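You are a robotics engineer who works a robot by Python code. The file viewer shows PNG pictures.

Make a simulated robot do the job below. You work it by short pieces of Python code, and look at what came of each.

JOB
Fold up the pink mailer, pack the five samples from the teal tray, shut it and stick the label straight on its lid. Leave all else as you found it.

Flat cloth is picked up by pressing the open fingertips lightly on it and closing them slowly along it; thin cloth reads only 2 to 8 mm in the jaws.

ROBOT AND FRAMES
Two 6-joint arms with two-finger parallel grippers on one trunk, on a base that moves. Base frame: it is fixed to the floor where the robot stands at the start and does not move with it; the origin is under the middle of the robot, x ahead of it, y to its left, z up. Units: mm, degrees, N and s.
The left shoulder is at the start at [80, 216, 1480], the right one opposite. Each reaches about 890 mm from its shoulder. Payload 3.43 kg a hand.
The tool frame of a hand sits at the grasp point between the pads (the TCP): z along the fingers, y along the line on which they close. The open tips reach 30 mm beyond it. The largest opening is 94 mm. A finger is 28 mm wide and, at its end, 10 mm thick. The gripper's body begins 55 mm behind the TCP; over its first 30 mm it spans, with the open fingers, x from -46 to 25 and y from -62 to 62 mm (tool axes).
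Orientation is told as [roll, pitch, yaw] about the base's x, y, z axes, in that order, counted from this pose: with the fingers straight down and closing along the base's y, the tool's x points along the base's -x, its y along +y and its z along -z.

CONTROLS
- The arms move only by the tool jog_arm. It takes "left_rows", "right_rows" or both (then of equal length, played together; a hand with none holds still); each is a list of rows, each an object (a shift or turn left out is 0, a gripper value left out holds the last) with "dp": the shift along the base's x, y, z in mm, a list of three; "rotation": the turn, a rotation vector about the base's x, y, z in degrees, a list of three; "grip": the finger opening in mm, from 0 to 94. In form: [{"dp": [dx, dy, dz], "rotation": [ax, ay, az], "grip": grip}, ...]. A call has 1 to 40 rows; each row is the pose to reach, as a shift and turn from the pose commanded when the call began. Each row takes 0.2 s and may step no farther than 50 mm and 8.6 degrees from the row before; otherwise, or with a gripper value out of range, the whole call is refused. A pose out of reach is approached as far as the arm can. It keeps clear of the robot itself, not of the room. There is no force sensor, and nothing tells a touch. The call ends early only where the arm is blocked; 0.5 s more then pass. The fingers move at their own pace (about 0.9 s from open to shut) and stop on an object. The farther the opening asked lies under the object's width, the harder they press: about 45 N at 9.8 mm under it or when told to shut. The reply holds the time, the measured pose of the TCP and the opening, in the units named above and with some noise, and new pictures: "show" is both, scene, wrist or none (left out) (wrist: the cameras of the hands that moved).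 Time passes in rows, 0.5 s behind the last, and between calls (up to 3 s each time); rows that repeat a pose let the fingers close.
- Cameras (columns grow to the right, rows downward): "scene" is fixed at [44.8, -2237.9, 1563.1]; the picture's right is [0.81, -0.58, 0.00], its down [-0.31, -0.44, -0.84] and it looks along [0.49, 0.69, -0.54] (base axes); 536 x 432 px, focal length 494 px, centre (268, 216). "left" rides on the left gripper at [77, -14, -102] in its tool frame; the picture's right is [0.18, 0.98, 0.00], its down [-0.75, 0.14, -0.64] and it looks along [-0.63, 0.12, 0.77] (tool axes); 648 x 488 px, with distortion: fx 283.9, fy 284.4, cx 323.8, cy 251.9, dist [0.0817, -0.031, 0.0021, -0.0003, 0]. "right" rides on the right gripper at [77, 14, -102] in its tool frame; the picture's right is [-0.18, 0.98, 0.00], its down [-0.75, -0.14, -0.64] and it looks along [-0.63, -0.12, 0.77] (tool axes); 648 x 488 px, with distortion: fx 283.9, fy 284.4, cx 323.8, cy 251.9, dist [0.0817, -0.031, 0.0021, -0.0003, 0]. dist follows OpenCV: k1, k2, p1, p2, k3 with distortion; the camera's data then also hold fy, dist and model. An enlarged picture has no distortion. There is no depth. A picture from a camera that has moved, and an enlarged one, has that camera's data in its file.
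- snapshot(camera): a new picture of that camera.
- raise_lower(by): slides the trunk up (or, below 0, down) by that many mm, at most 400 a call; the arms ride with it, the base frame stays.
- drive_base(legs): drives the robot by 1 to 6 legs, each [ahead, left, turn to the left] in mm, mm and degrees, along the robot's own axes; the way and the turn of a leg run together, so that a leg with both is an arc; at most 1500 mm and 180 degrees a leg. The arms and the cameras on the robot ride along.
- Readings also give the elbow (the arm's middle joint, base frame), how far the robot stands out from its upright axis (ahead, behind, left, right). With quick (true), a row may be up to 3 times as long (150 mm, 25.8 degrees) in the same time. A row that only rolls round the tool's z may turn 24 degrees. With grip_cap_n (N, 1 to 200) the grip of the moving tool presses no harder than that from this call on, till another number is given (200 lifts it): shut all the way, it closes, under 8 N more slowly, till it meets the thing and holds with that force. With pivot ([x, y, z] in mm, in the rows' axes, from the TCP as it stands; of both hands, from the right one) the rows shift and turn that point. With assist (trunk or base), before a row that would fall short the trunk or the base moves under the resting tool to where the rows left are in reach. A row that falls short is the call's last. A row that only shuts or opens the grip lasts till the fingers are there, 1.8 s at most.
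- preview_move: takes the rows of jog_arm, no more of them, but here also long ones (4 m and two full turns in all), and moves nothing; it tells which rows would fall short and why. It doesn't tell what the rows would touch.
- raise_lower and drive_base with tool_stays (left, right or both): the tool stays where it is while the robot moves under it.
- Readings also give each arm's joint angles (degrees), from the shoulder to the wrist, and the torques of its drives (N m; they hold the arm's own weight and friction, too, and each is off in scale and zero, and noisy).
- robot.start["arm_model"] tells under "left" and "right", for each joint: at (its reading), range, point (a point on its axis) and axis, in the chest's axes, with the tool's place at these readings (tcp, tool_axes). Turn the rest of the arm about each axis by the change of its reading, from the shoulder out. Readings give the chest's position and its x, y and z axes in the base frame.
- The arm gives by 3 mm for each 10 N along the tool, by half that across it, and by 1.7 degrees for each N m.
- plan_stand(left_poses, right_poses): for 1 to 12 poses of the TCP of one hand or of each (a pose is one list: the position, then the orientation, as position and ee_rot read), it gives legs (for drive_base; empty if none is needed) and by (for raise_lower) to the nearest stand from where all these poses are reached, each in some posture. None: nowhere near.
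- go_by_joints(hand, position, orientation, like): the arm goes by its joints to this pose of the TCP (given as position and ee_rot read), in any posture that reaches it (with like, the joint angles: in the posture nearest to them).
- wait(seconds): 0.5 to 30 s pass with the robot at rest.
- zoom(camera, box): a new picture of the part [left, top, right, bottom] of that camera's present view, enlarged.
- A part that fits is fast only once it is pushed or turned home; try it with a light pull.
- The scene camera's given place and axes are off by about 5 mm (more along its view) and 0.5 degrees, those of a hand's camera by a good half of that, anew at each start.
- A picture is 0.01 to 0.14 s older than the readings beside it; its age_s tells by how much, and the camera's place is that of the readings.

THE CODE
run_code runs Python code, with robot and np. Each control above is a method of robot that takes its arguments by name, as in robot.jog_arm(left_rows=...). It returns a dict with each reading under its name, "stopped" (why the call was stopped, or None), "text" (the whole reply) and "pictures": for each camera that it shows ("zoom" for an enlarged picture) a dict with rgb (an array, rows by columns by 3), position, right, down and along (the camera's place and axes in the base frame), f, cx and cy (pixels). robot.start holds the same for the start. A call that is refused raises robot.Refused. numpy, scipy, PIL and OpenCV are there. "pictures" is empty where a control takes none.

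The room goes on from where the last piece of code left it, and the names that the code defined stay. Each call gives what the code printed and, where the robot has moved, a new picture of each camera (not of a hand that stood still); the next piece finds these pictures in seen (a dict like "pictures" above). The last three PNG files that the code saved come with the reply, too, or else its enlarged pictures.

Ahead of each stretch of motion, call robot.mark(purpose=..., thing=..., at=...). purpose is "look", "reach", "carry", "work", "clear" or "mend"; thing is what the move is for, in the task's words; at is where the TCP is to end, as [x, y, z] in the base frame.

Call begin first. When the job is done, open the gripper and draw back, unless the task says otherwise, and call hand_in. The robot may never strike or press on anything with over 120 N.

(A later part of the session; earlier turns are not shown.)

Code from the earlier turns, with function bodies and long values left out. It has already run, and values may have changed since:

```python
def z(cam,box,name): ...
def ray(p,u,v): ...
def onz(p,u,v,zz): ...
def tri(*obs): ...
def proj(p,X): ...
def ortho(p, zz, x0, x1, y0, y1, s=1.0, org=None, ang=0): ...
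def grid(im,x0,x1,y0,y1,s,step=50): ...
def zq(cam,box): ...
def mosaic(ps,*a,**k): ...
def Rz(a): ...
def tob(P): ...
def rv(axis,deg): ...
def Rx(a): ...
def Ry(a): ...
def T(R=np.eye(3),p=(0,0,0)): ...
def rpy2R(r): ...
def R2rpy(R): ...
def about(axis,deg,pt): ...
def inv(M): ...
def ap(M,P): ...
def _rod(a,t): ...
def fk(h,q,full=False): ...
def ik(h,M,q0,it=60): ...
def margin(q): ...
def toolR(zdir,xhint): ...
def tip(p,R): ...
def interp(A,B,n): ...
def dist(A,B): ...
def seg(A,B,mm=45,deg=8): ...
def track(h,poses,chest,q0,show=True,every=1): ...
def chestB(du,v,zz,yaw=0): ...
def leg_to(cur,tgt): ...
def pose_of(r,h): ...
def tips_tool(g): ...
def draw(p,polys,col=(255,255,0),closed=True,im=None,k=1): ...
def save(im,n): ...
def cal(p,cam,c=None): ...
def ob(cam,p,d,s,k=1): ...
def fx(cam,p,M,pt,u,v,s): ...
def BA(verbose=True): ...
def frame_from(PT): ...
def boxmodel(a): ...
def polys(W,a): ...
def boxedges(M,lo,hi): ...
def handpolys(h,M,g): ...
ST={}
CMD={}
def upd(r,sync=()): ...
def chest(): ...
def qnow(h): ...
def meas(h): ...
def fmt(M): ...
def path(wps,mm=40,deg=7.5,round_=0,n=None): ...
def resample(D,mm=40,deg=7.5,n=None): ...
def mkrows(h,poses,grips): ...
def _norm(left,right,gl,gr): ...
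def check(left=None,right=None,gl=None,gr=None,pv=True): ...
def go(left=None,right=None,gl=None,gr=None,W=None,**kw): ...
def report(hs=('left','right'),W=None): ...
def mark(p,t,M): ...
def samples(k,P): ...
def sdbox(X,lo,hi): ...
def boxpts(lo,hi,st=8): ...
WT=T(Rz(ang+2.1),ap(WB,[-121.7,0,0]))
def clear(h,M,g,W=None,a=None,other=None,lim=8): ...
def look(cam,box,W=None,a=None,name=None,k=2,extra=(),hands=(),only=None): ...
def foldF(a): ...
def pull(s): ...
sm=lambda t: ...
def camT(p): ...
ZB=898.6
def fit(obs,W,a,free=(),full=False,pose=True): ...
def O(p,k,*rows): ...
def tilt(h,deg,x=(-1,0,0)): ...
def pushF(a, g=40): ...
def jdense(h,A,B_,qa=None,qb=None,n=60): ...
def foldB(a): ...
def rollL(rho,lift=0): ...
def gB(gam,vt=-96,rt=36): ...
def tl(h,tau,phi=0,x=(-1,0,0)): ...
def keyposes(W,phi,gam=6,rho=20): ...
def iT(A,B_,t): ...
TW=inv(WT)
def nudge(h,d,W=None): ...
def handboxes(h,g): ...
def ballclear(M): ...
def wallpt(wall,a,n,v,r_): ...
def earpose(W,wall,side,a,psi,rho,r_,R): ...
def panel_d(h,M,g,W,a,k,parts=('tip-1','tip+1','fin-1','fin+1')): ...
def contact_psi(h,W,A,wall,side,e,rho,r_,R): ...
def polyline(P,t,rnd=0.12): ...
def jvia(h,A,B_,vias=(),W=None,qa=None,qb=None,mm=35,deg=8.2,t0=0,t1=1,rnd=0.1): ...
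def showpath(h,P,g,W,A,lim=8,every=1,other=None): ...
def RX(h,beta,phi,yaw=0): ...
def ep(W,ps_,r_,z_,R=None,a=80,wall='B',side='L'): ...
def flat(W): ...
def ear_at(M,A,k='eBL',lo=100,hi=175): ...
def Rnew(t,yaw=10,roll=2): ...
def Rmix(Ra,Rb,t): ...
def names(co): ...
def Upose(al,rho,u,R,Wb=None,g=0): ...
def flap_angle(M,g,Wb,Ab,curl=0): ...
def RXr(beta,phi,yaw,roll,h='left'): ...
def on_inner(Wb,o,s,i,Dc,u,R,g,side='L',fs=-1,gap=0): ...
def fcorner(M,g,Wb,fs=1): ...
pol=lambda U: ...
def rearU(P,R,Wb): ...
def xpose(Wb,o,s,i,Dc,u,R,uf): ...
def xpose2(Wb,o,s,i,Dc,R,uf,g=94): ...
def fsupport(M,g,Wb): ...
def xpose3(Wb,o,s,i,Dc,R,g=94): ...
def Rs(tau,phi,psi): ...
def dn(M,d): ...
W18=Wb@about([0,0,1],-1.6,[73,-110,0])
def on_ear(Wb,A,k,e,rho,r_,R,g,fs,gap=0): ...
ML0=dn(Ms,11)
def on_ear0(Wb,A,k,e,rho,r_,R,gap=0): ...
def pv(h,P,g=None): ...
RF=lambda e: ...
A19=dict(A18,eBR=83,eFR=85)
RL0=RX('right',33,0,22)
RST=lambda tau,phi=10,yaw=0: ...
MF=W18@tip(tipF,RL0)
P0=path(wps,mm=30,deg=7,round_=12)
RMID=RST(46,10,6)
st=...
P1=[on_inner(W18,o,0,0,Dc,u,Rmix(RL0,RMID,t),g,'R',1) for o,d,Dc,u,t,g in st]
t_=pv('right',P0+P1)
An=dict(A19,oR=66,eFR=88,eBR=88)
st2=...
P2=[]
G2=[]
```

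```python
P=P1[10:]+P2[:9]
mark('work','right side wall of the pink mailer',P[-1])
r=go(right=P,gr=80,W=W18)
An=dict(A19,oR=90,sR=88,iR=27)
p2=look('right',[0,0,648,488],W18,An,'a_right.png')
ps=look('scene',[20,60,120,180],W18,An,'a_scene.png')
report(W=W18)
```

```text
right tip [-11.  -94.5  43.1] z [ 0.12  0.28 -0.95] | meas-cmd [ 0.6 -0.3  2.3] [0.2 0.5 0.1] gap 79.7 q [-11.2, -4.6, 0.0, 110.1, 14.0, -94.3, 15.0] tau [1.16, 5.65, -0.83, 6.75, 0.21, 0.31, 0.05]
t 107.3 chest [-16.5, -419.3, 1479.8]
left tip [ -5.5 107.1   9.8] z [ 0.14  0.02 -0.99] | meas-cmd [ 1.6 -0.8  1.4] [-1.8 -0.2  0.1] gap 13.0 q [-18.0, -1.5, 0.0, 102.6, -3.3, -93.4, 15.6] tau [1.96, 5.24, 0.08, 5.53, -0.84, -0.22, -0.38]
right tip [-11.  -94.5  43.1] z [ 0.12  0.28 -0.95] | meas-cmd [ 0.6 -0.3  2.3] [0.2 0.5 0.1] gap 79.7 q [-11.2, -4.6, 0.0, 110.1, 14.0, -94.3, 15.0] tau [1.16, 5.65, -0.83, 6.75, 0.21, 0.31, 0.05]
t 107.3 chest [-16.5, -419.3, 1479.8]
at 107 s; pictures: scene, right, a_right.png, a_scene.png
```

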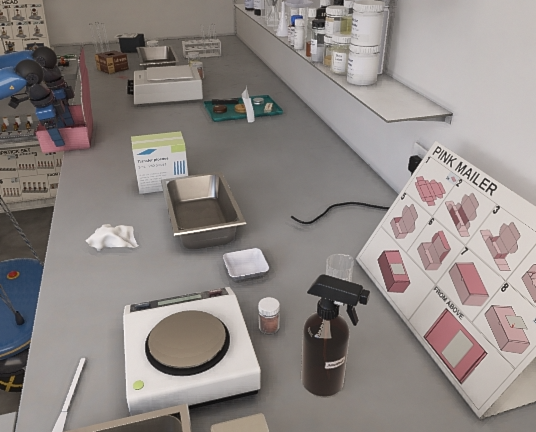

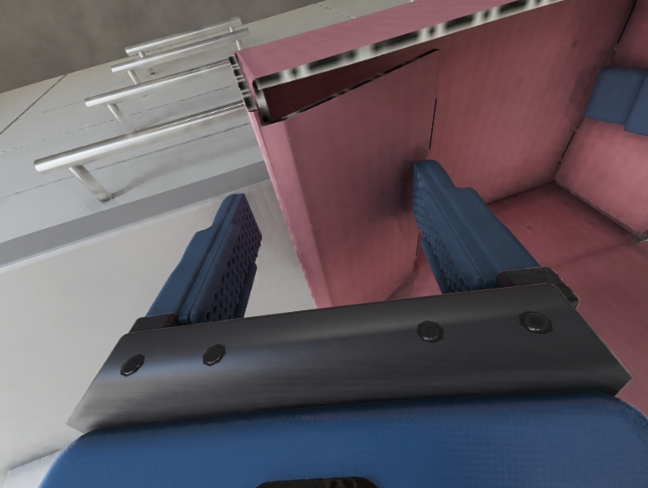

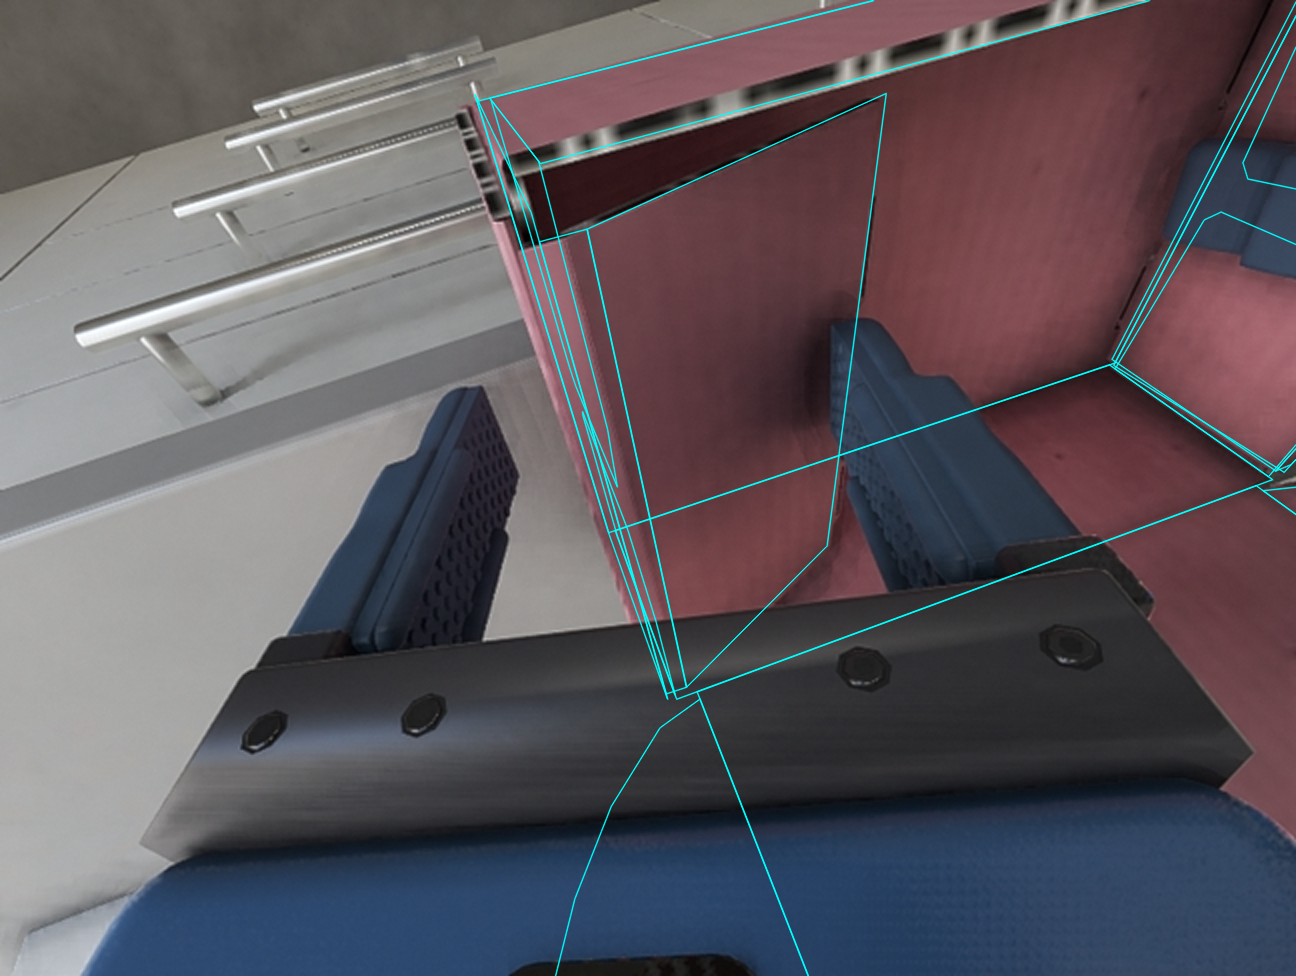

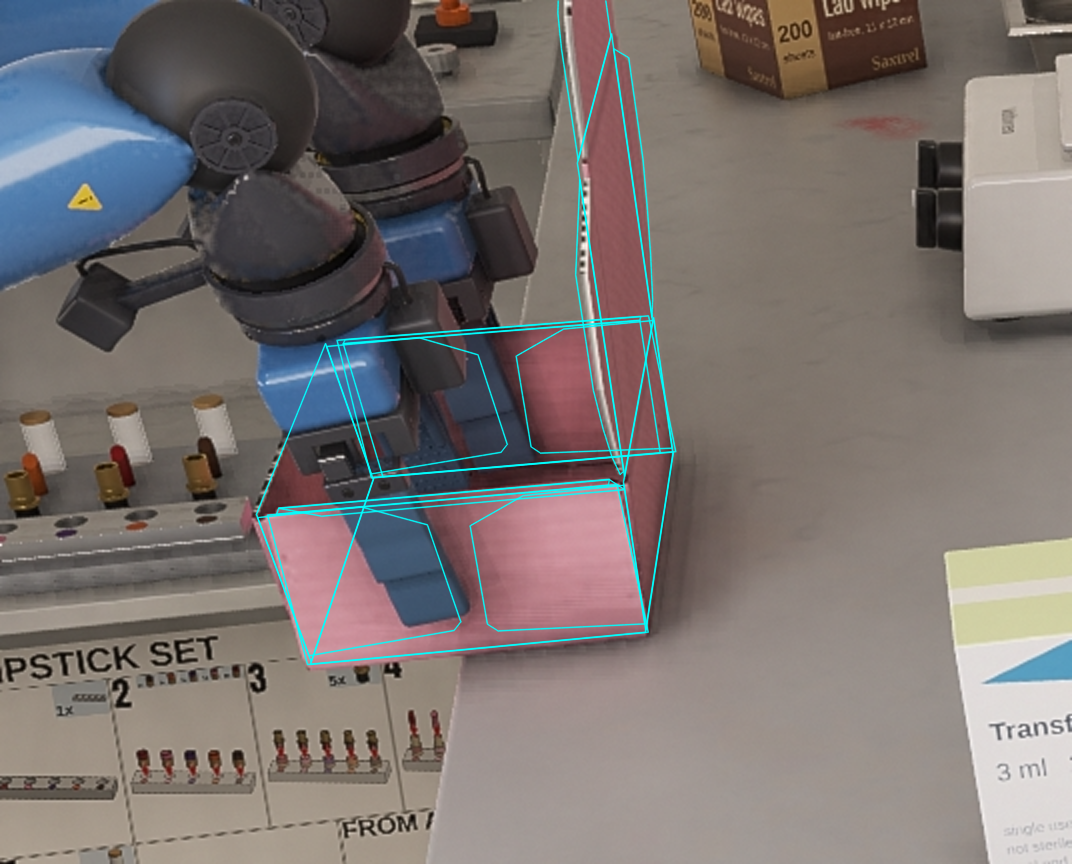

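```python
Wr=W18@T(p=[0,-1.8,0])
P=[Wr@inv(W18)@M for M in P2[9:]]
MSr=Wr@tip([-8,-109.75,15],RST(0,8,0))
mark('work','right side wall of the pink mailer',MSr)
r=go(right=P+[MSr,MSr,MSr],gr=[80,70,60,50,30,0,0],W=W18)
An=dict(A19,oR=90,sR=88,iR=92)
p2=look('right',[188,30,388,180],None,An,'a_right.png')
p1=look('left',[0,0,648,488],None,An,'a_left.png')
report(W=W18)
```

```text
right tip [  -8.5 -113.9   20.1] z [ 0.13 -0.   -0.99] | meas-cmd [-0.1 -2.3  5.1] [-0.2  0.6  0.2] gap 12.7 q [-18.9, -2.3, 0.0, 105.3, -2.7, -96.1, 20.6] tau [-0.94, 5.93, -0.87, 4.69, 1.14, 0.95, 0.33]
t 109.1 chest [-18.0, -419.2, 1480.2]
left tip [ -5.3 108.5  11.2] z [ 0.14  0.02 -0.99] | meas-cmd [1.8 0.5 2.8] [-1.8 -0.2  0.1] gap 13.0 q [-17.8, -1.5, 0.0, 102.5, -3.3, -93.4, 15.5] tau [0.76, 5.34, 0.67, 5.48, 0.01, -0.15, -0.46]
right tip [  -8.5 -113.9   20.1] z [ 0.13 -0.   -0.99] | meas-cmd [-0.1 -2.3  5.1] [-0.2  0.6  0.2] gap 12.7 q [-18.9, -2.3, 0.0, 105.3, -2.7, -96.1, 20.6] tau [-0.94, 5.93, -0.87, 4.69, 1.14, 0.95, 0.33]
t 109.1 chest [-18.0, -419.2, 1480.2]
at 109 s; pictures: scene, right, a_right.png, a_left.png
```

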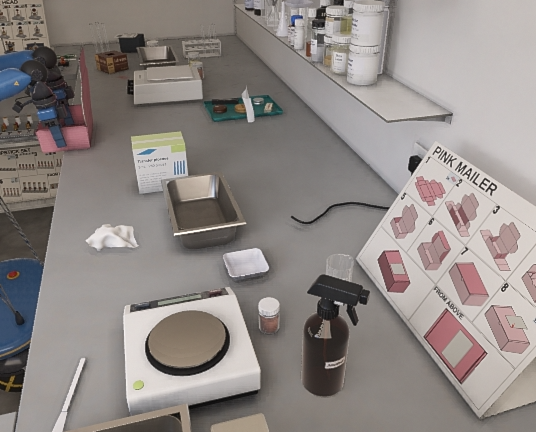

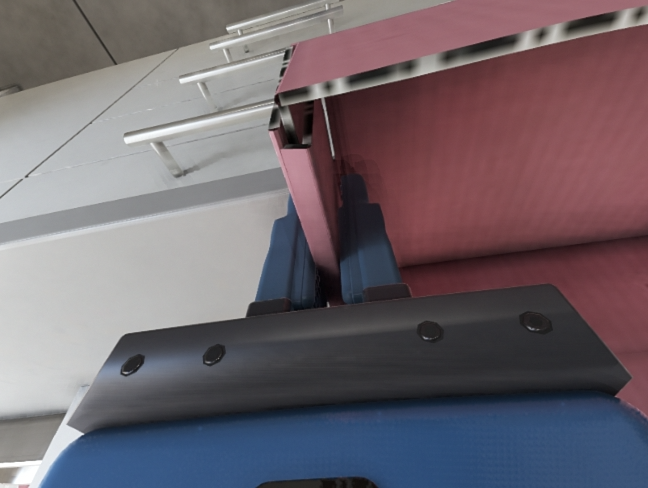

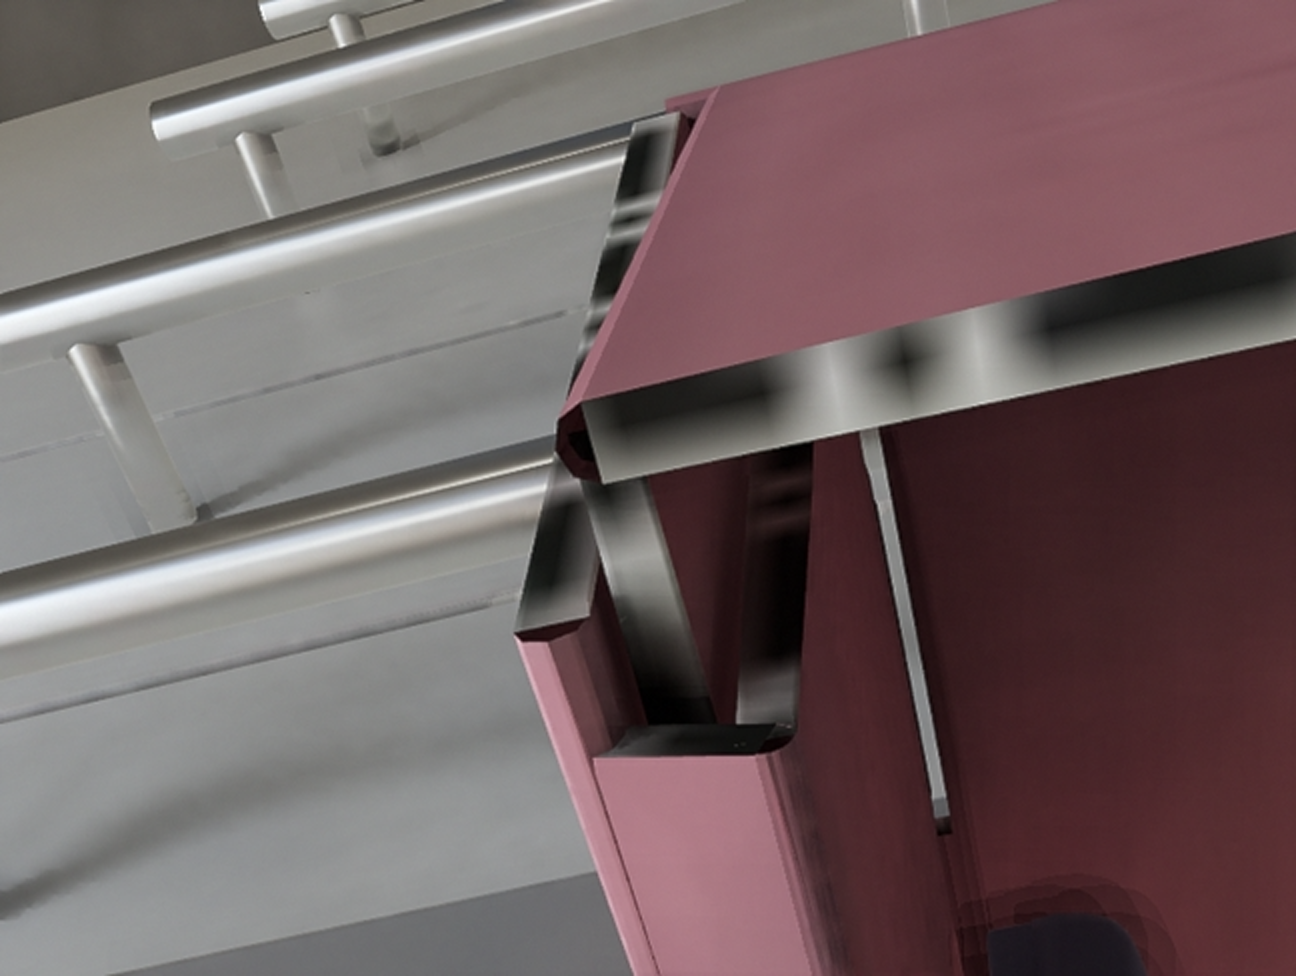

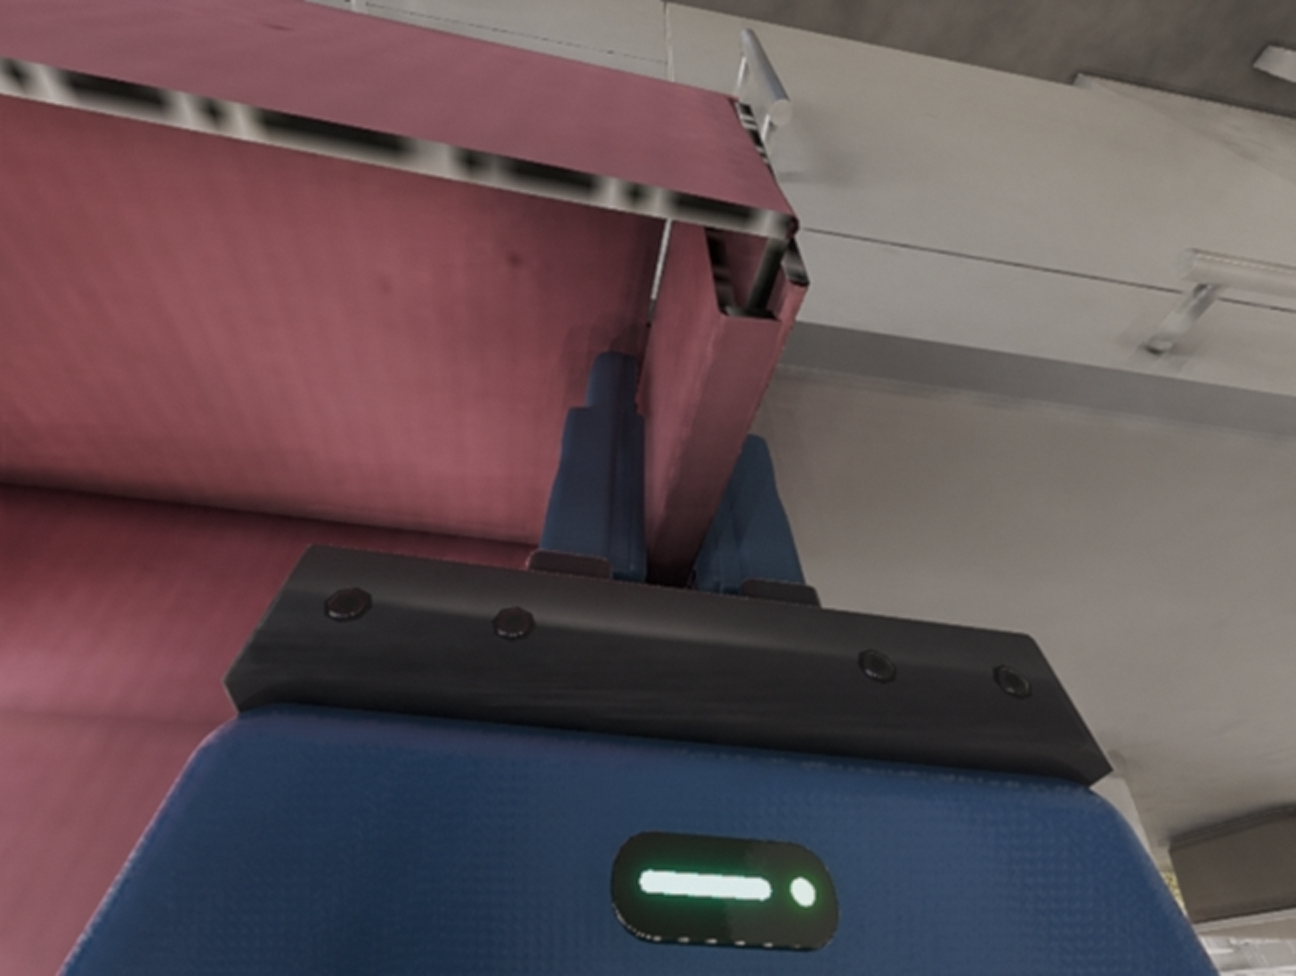

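```python
pt=look('scene',[198,78,292,128],None,None,'a_tray.png')
pc=look('scene',[372,250,536,420],None,None,'a_card.png')
pd=look('scene',[85,15,165,80],None,None,'a_disp.png')
print(pt['rgb'].shape,pc['rgb'].shape,pd['rgb'].shape)
```

```text
(432, 536, 3) (432, 536, 3) (432, 536, 3)
at 109 s; pictures: a_tray.png, a_card.png, a_disp.png
```

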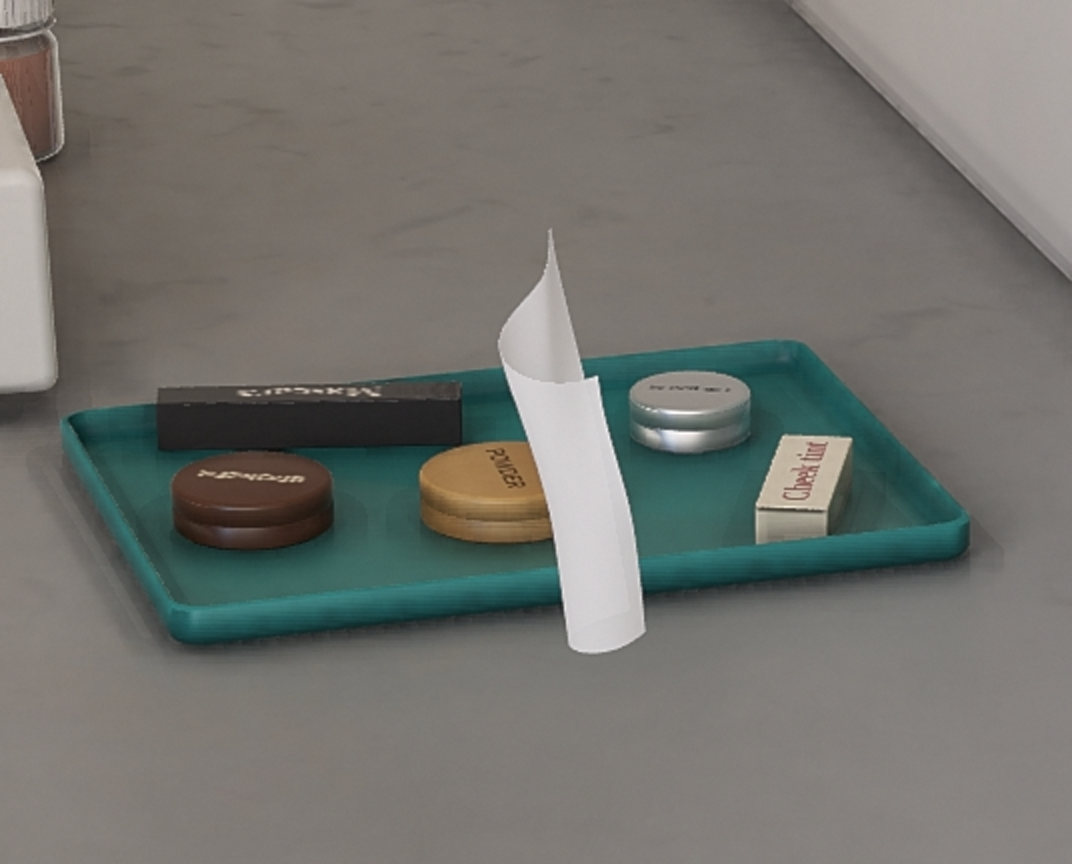

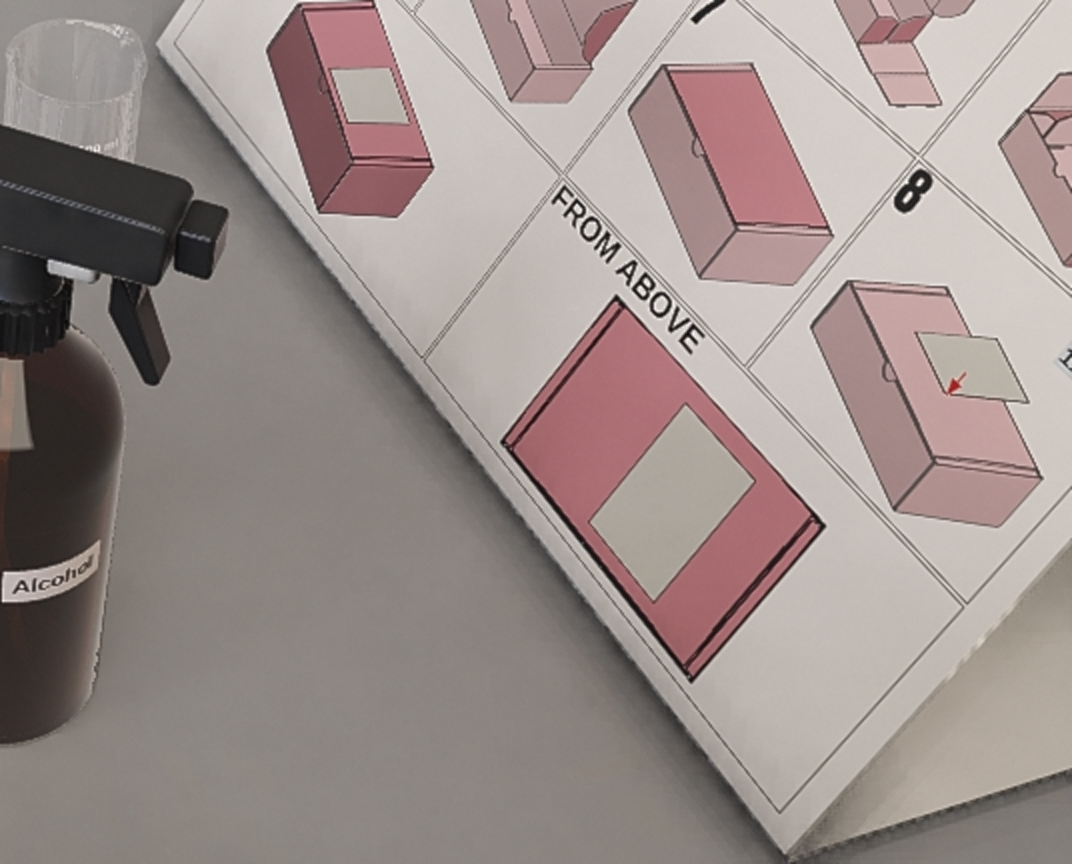

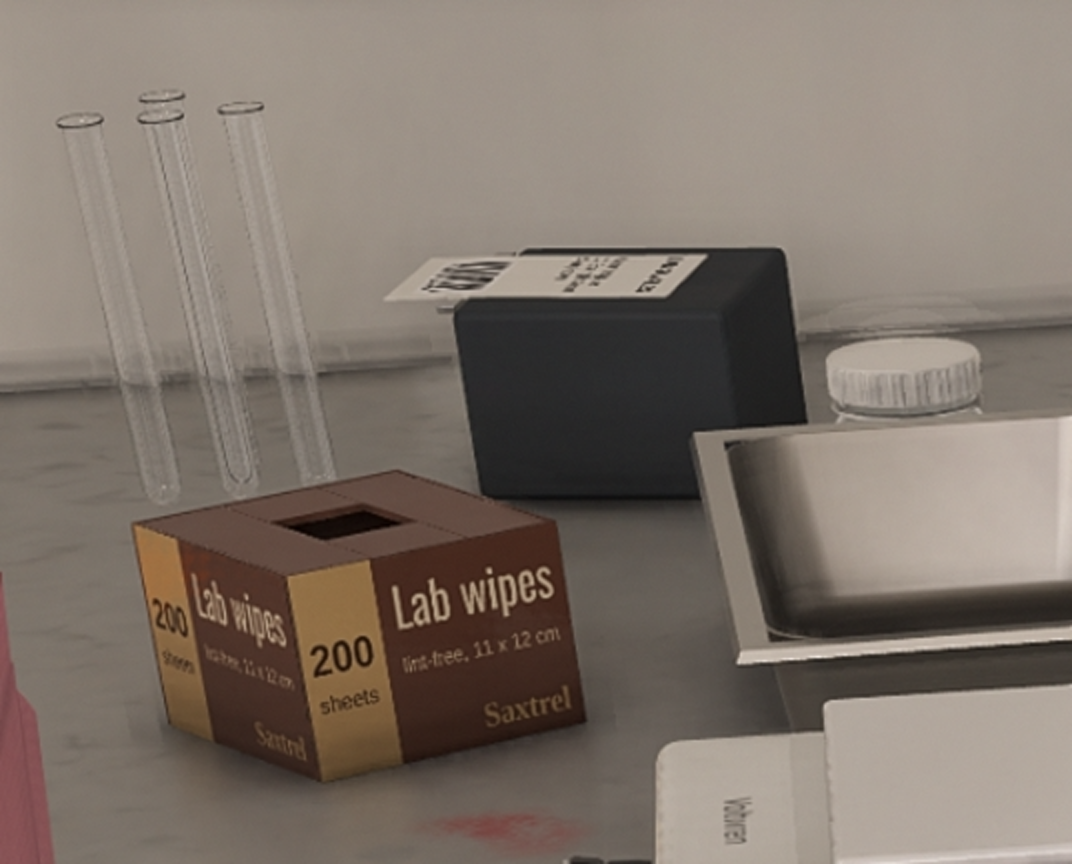

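```python
def bz(p,u,v,w,k=2): return ap(TW,onz(p,u/k,v/k,ZB+w))
for n_,(u_,v_,w_) in dict(nf=(178,607,13),nb=(968,515,13),fb=(800,341,13),ff=(62,415,13),nf0=(190,643,0),bronzer=(252,478,18),powder=(502,470,18),balm=(690,392,18),m1=(158,388,19),m2=(462,382,19),m3=(462,403,19),m4=(158,407,19),c1=(783,435,17),c2=(853,437,17),c3=(828,512,17),c4=(756,510,17),tissue=(605,645,0),hot=(55,388,8)).items():
    print(n_,np.round(bz(pt,u_,v_,w_)))
for n_,(u_,v_,w_) in dict(d_bl=(484,497,0),d_tl=(457,312,85),d_tr=(722,312,85),d_tr2=(783,250,85),lab1=(386,299,86),lab2=(435,257,86),lab3=(708,255,86),lab4=(667,298,86),t1=(163,500,0),t2=(240,495,0),t3=(320,482,0),w1=(168,725,0),w2=(322,782,0),w3=(587,722,0)).items():
    print(n_,np.round(bz(pd,u_,v_,w_)))
am=robot.start['arm_model']['left']; print(am)
```

```text
nf [510.  36.  13.]
nb [778.  49.  13.]
fb [771. 235.  13.]
ff [503. 228.  13.]
nf0 [514.  38.   0.]
bronzer [553. 134.  18.]
powder [635. 119.  18.]
balm [716. 178.  18.]
m1 [538. 229.  19.]
m2 [641. 207.  19.]
m3 [636. 186.  19.]
m4 [534. 210.  19.]
c1 [736. 130.  17.]
c2 [759. 121.  17.]
c3 [731.  53.  17.]
c4 [708.  62.  17.]
tissue [642.   0.   0.]
hot [507. 271.   8.]
d_bl [ 204. 1168.    0.]
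d_tl [ 206. 1108.   85.]
d_tr [ 306. 1080.   85.]
d_tr2 [ 336. 1186.   85.]
lab1 [ 180. 1134.   86.]
lab2 [ 199. 1206.   86.]
lab3 [ 306. 1180.   86.]
lab4 [ 286. 1106.   86.]
t1 [  79. 1199.    0.]
t2 [ 109. 1199.    0.]
t3 [ 140. 1212.    0.]
w1 [ 87. 860.   0.]
w2 [141. 771.   0.]
w3 [234. 823.   0.]
{'at': [-30.49, 28.32, 0.0, 75.2, 0.0, -103.52, 30.46], 'range': [[-107.0, 107.0], [-66.0, 124.0], [0.0, 0.0], [2.0, 147.0], [-164.0, 164.0], [-115.0, 115.0], [-172.0, 172.0]], 'point': [[79.7, 215.9, 102.1], [79.7, 215.9, 0.2], [124.2, 189.7, -95.5], [256.0, 112.0, -301.3], [348.6, 57.5, -313.4], [529.5, -49.0, -262.9], [529.5, -49.0, -332.9]], 'axis': [[-0.0002, 0.0002, 1.0], [-0.5074, -0.8617, 0.0], [0.0, 0.0, 0.0], [-0.5074, -0.8617, 0.0], [-0.8378, 0.4933, -0.234], [-0.5074, -0.8617, 0.0], [-0.0002, 0.0001, 1.0]], 'slides': [False, False, False, False, False, False, False], 'tcp': [529.6, -49.0, -467.9], 'tool_axes': [[-1.0, 0.0006, -0.0002], [0.0006, 1.0, -0.0001], [0.0002, -0.0001, -1.0]]}
at 109 s; pictures: none, as the robot has not moved
```

```python
Wc=W18@T(p=[0,-2.5,0])
print(np.round(TW@Wc,2))
WP=WT@T(p=[120,-145,0])
GL=inv(Wc)@T(p=[0,0,3])@ML0; GRr=inv(Wc)@T(p=[0,0,3])@(W18@T(p=[0,-2.5,0])@inv(W18)@CMD['right'])
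print(np.round(ap(GL,[0,0,30]),1),np.round(ap(GRr,[0,0,30]),1))
ts=[0,.06,.2,.38,.57,.75,.9,.98,1]; hs=[3,6,7,7,7,7,6,3,0]
Ws=[T(p=[0,0,h])@iT(Wc,WP,t) for t,h in zip(ts,hs)]
PL=[w@GL for w in Ws]; PRr=[w@GRr for w in Ws]
check(left=PL,right=PRr)
print(clear('right',PRr[-1],13,lim=60))
```

```text
[[ 1.    0.03  0.   10.85]
 [-0.03  1.    0.   27.85]
 [ 0.    0.    1.    0.  ]
 [ 0.    0.    0.    1.  ]]
[ -7.2 111.8  11.5] [  -8.  -111.5   18. ]
left 9 rows; margin 20 maxstep [3. 5. 7. 1. 2. 4.] err 0.0 end [-32.  27.  64.  -4. -84.  33.]
right 9 rows; margin 19 maxstep [6. 3. 4. 1. 1. 6.] err 0.0 end [  9.  13.  86.   1. -91.  -8.]
every row is in reach
{'tip-1/bench': 16.1, 'fin-1/bench': 37.8, 'tip+1/bench': 16.1, 'fin+1/bench': 37.8}
at 109 s; pictures: scene
```

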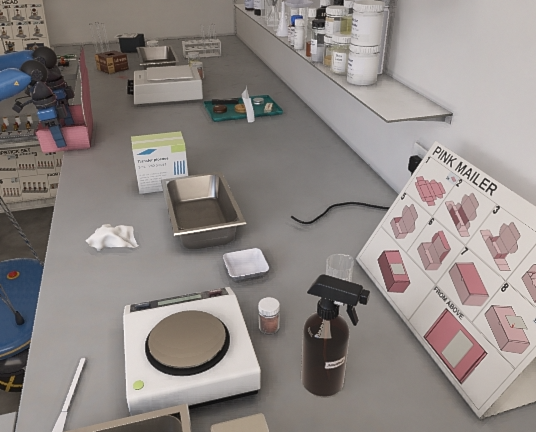

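```python
mark('carry','pink mailer',PRr[-1])
r=go(left=PL,right=PRr,W=WP)
Mr=PRr[-1]
mark('work','right side wall of the pink mailer',dn(Mr,14))
r=go(right=[dn(Mr,2),dn(Mr,6),dn(Mr,10),dn(Mr,14)],gr=0,W=WP,grip_cap_n=22)
AB=dict(front=85,back=87,eFL=90,eBL=90,oL=90,sL=88,iL=92,eFR=90,eBR=90,oR=90,sR=88,iR=92)
p2=look('right',[188,30,388,180],None,AB,'a_right.png')
p1=look('left',[260,30,460,180],None,AB,'a_left.png')
ps=look('scene',[40,60,160,200],WP,AB,'a_scene.png')
```

```text
left tip [ -5.6 110.5  12.2] z [ 0.14  0.   -0.99] | meas-cmd [ 1.4 -1.4  0.7] [ 0.  -0.2  0.1] gap 12.9 q [-32.6, 26.9, 0.0, 64.3, -4.4, -84.4, 32.9] tau [3.51, 12.26, -0.2, 6.55, -0.48, -0.5, -0.46]
right tip [  -9.1 -108.9   20.7] z [ 0.13  0.01 -0.99] | meas-cmd [-0.8  2.5  2.7] [0.3 0.6 0.5] gap 12.6 q [8.9, 12.9, 0.0, 86.7, 1.4, -92.4, -8.6] tau [4.22, 11.95, -0.93, 7.17, -1.01, 0.85, 0.4]
t 111.3 chest [-17.1, -417.8, 1479.2]
right tip [  -7.8 -111.    17.1] z [ 0.14  0.   -0.99] | meas-cmd [ 0.2  0.5 13.1] [ 0.2 -0.1  0.3] gap 13.7 q [9.0, 13.0, 0.0, 85.8, 1.5, -90.9, -8.5] tau [3.02, 3.23, -0.97, 0.02, -0.85, 1.18, 0.16]
t 112.7 chest [-18.6, -417.6, 1479.1]
at 113 s; pictures: scene, right, left, a_right.png, a_left.png, a_scene.png
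```

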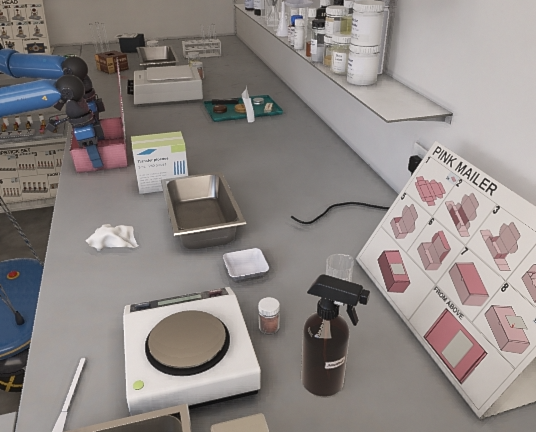

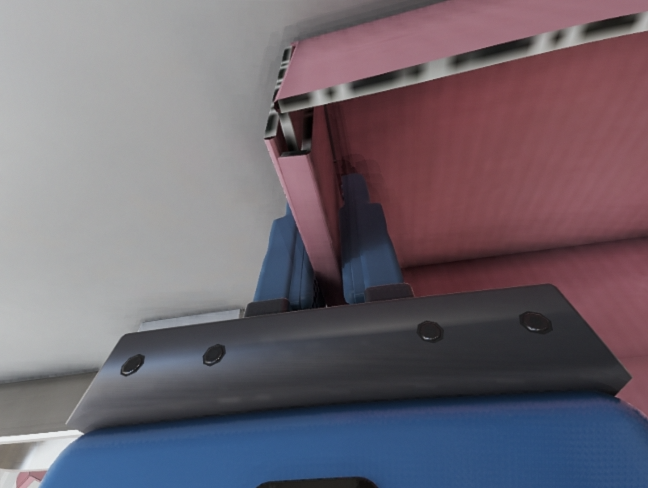

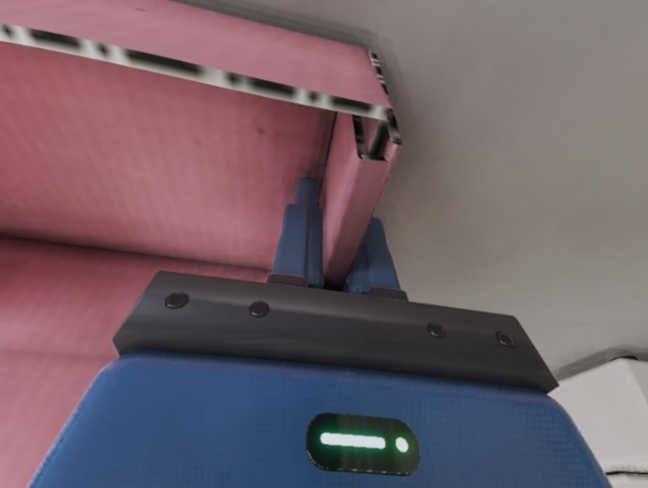

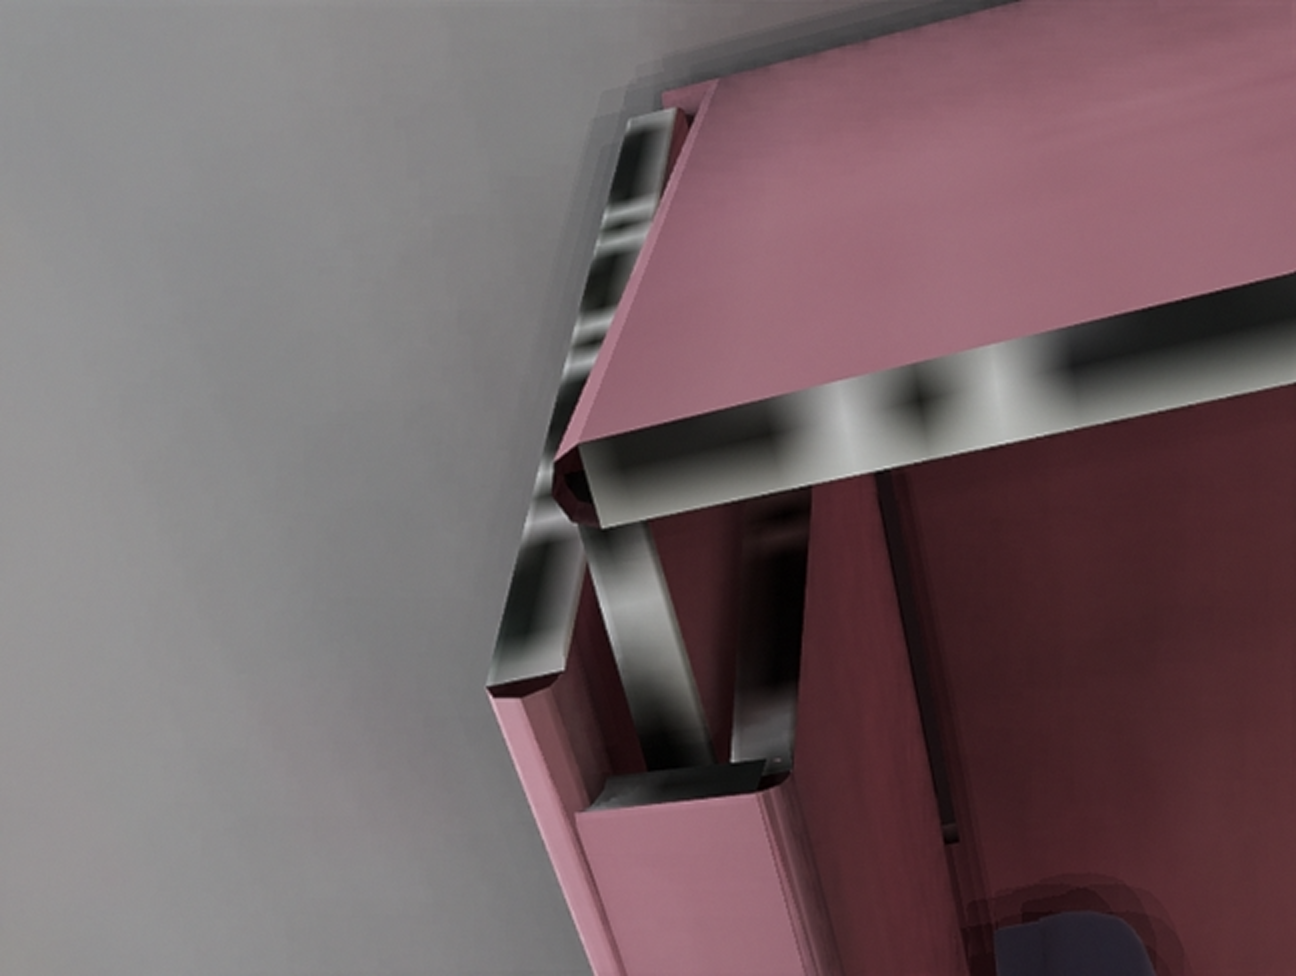

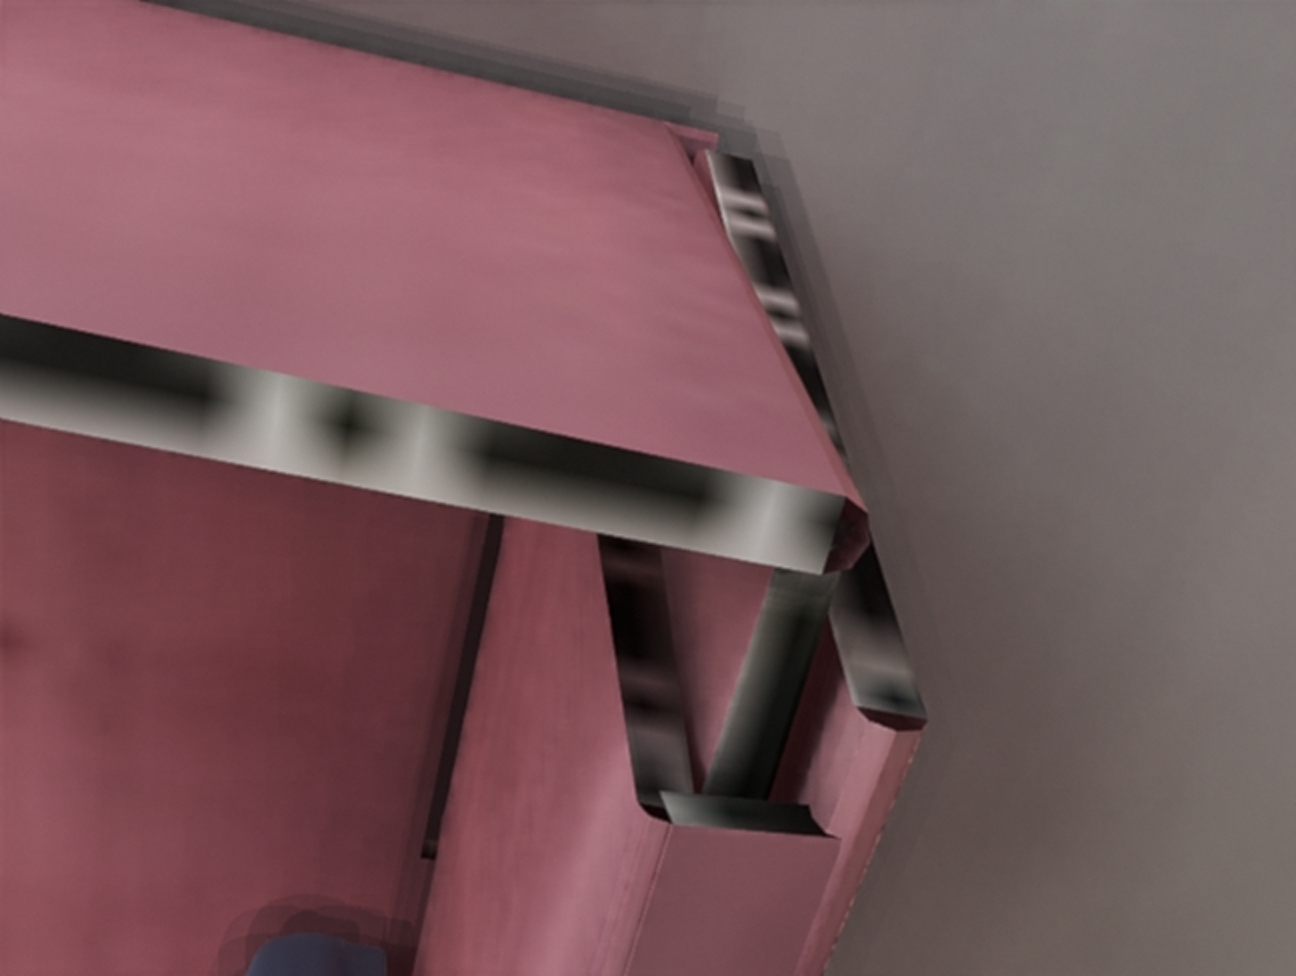

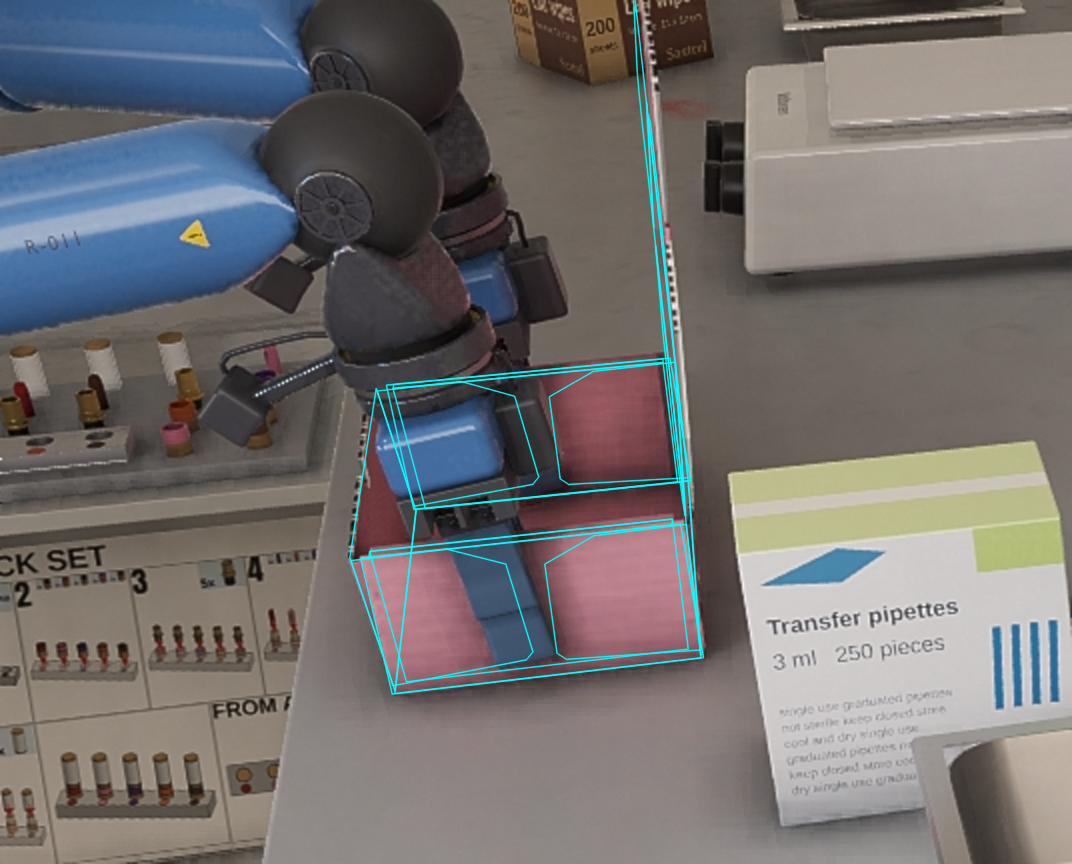

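```python
def onplane(p,u,v,Wb,axis,val,k=2):
    d=ray(p,u/k,v/k); 
    d=d[1] if isinstance(d,tuple) else d
    o=ap(inv(Wb),p['position']); d=Wb[:3,:3].T@d
    return o+d*(val-o[axis])/d[axis]
for nm,p,pts in(('L strip top',p1,[(672,823),(838,837)]),('L strip under',p1,[(661,792),(810,805)]),('R strip top',p2,[(763,792),(578,813)]),('R strip under',p2,[(765,759),(607,777)])):
    print(nm,[np.round(onplane(p,u_,v_,WP,0,-69),1) for u_,v_ in pts])
for nm,p,pts in(('L outer top',p1,[(858,708),(925,718)]),('R outer top',p2,[(565,671),(488,686)])):
    print(nm,[np.round(onplane(p,u_,v_,WP,0,-72.7),1) for u_,v_ in pts])
for nm,p,pts in(('L front top',p1,[(0,420),(822,572),(845,497)]),('R front top',p2,[(1296,382),(603,527),(580,443)])):
    print(nm,[np.round(onplane(p,u_,v_,WP,2,72),1) for u_,v_ in pts])
```

```text
L strip top [array([-69. , 106.8,  73.3]), array([-69. , 113.1,  72. ])]
L strip under [array([-69. , 106.5,  71.3]), array([-69. , 112.3,  70.1])]
R strip top [array([ -69. , -107.4,   73.8]), array([ -69. , -113.3,   73.1])]
R strip under [array([ -69. , -107.3,   71.8]), array([ -69. , -112.5,   71.2])]
L outer top [array([-72.7, 112.8,  69.7]), array([-72.7, 115.3,  69.3])]
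R outer top [array([ -72.7, -112.8,   71.3]), array([ -72.7, -115.2,   71.3])]
L front top [array([-77. ,  82.9,  72. ]), array([-77.9, 109.2,  72. ]), array([-80.2, 109.1,  72. ])]
R front top [array([-77.1, -90.7,  72. ]), array([ -76.9, -110.3,   72. ]), array([ -79.2, -110.3,   72. ])]
at 113 s; pictures: none, as the robot has not moved
```

```python
def chest_at(u,v,dz,yaw=0): return WT@T(Rz(yaw),[u,v,1480-ZB+dz])
def Rf(phi,yaw=0): return Rz(yaw)@tl('left',0,phi)
def emu(h,Cn,Ms):
    out=[]; q=qnow(h)
    for M in Ms:
        q2,e=ik(h,inv(Cn)@M,q)
        if e>1: q2,e=ik(h,inv(Cn)@M,np.array([0,30,60,0,-60,0.]))
        Mx=chest()@inv(Cn)@M
        try: t=robot.preview_move(**{h+'_rows':mkrows(h,[T(p=[0,0,0])@Mx],[None])})['text']
        except robot.Refused as ex: t=str(ex)
        ok='ok' if 'every' in t else ('BODY' if 'body' in t else 'short')
        out.append('%s%s%s'%(np.round(q2).astype(int),'' if e<1 else 'E',ok))
        if e<1: q=q2
    return out
for (u,v,dz) in ((-335,-40,-150),(-325,-40,-110),(-335,-40,0),(-335,-40,-60)):
    Cn=chest_at(u,v,dz); print((u,v,dz))
    print(' hook',*emu('left',Cn,[WT@tip([526,134,16],Rf(a_)) for a_ in(40,50)]+[WT@tip([220,134,16],Rf(45))]))
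    print(' pick',*emu('left',Cn,[WT@tip([250,134,10],Rf(18)),WT@tip([420,178,10],Rf(18)),WT@tip([435,92,10],Rf(0,68))]))
    print(' place',*emu('left',Cn,[WP@tip([10,70,10],Rf(18)),WP@tip([-20,-55,10],Rf(18)),WP@tip([-20,70,110],Rf(18))]))
    print(' R',*emu('right',Cn,[WT@tip([110,-370,90],Rf(18)),WT@tip([110,-400,90],Rf(30,-20))]))
```

```text
(-335, -40, -150)
 hook [ -4  55  32  -3 -47   5]ok [ -4  46  44  -5 -40   6]ok [ -8  -4 121  -6 -73   7]ok
 pick [  -6   18  104   -2 -104    5]ok [  0  45  57   0 -84   0]ok [ -7  74   2   0 -75  75]Eshort
 place [ -39   13  111  -12 -109   33]ok [ -53   23   96  -15 -107   47]ok [ -42   20  123  -15 -128   31]short
 R [  21    9  134    8 -126  -16]short [  22    1  139    1 -111   -2]ok
(-325, -40, -110)
 hook [ -4  54  25  -4 -40   6]ok [ -4  45  39  -6 -34   7]ok [ -8  -7 117  -6 -66   8]ok
 pick [ -6  14 102  -2 -98   5]ok [  0  43  55   0 -79   0]ok [ -7  59  27   0 -83  75]Eshort
 place [ -40    9  108  -12 -103   36]ok [ -54   20   93  -15 -102   50]ok [ -43   14  122  -14 -122   33]short
 R [  22    3  133    8 -119  -17]short [  23   -5  137    2 -102   -2]ok
(-335, -40, 0)
 hook [ -4  58   2  -4 -19   6]Eshort [-4 55  2 -5 -7  8]Eshort [ -8  -7  97  -8 -46  11]ok
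 pick [ -6  13  84  -2 -78   6]ok [  0  59   2   0 -43   0]Eshort [ -7  58  12   0 -65  75]Eshort
 place [-39   7  91 -11 -84  39]ok [-53  19  75 -14 -83  54]ok [ -42    6  110  -12 -102   38]ok
 R [ 21  -4 118   7 -97 -20]ok [ 22 -11 122   1 -80  -2]ok
(-335, -40, -60)
 hook [ -4  62   2  -4 -24   7]Eshort [ -4  58   3  -9 -11  11]Eshort [ -8  -7 108  -7 -57   9]ok
 pick [ -6  13  93  -2 -89   5]ok [  0  47  37   0 -66   0]ok [ -7  60  18   0 -76  75]Eshort
 place [-39   8 100 -11 -94  37]ok [-53  19  85 -14 -93  51]ok [ -42   10  117  -13 -113   35]ok
 R [  21    0  126    7 -109  -18]ok [ 22  -8 130   1 -92  -2]ok
at 113 s; pictures: scene
```

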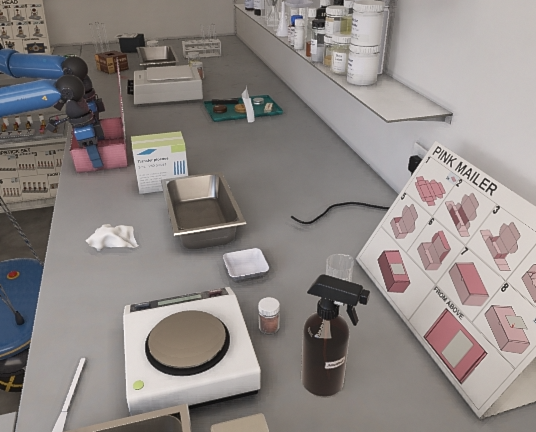

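```python
pb=look('scene',[0,230,140,400],None,None,'a_base.png')
print(np.round(ap(TW,pb['position'])), ST['robot x, y, heading'], np.round(ap(TW,[*ST['robot x, y, heading'][:2],0])))
print(robot.start['stands out'])
```

```text
[  250. -1668.   670.] [-16.6, -421.8, -19.5] [-432.   18. -899.]
[582.0, 332.0, 311.0, 765.0]
at 113 s; pictures: a_base.png
```

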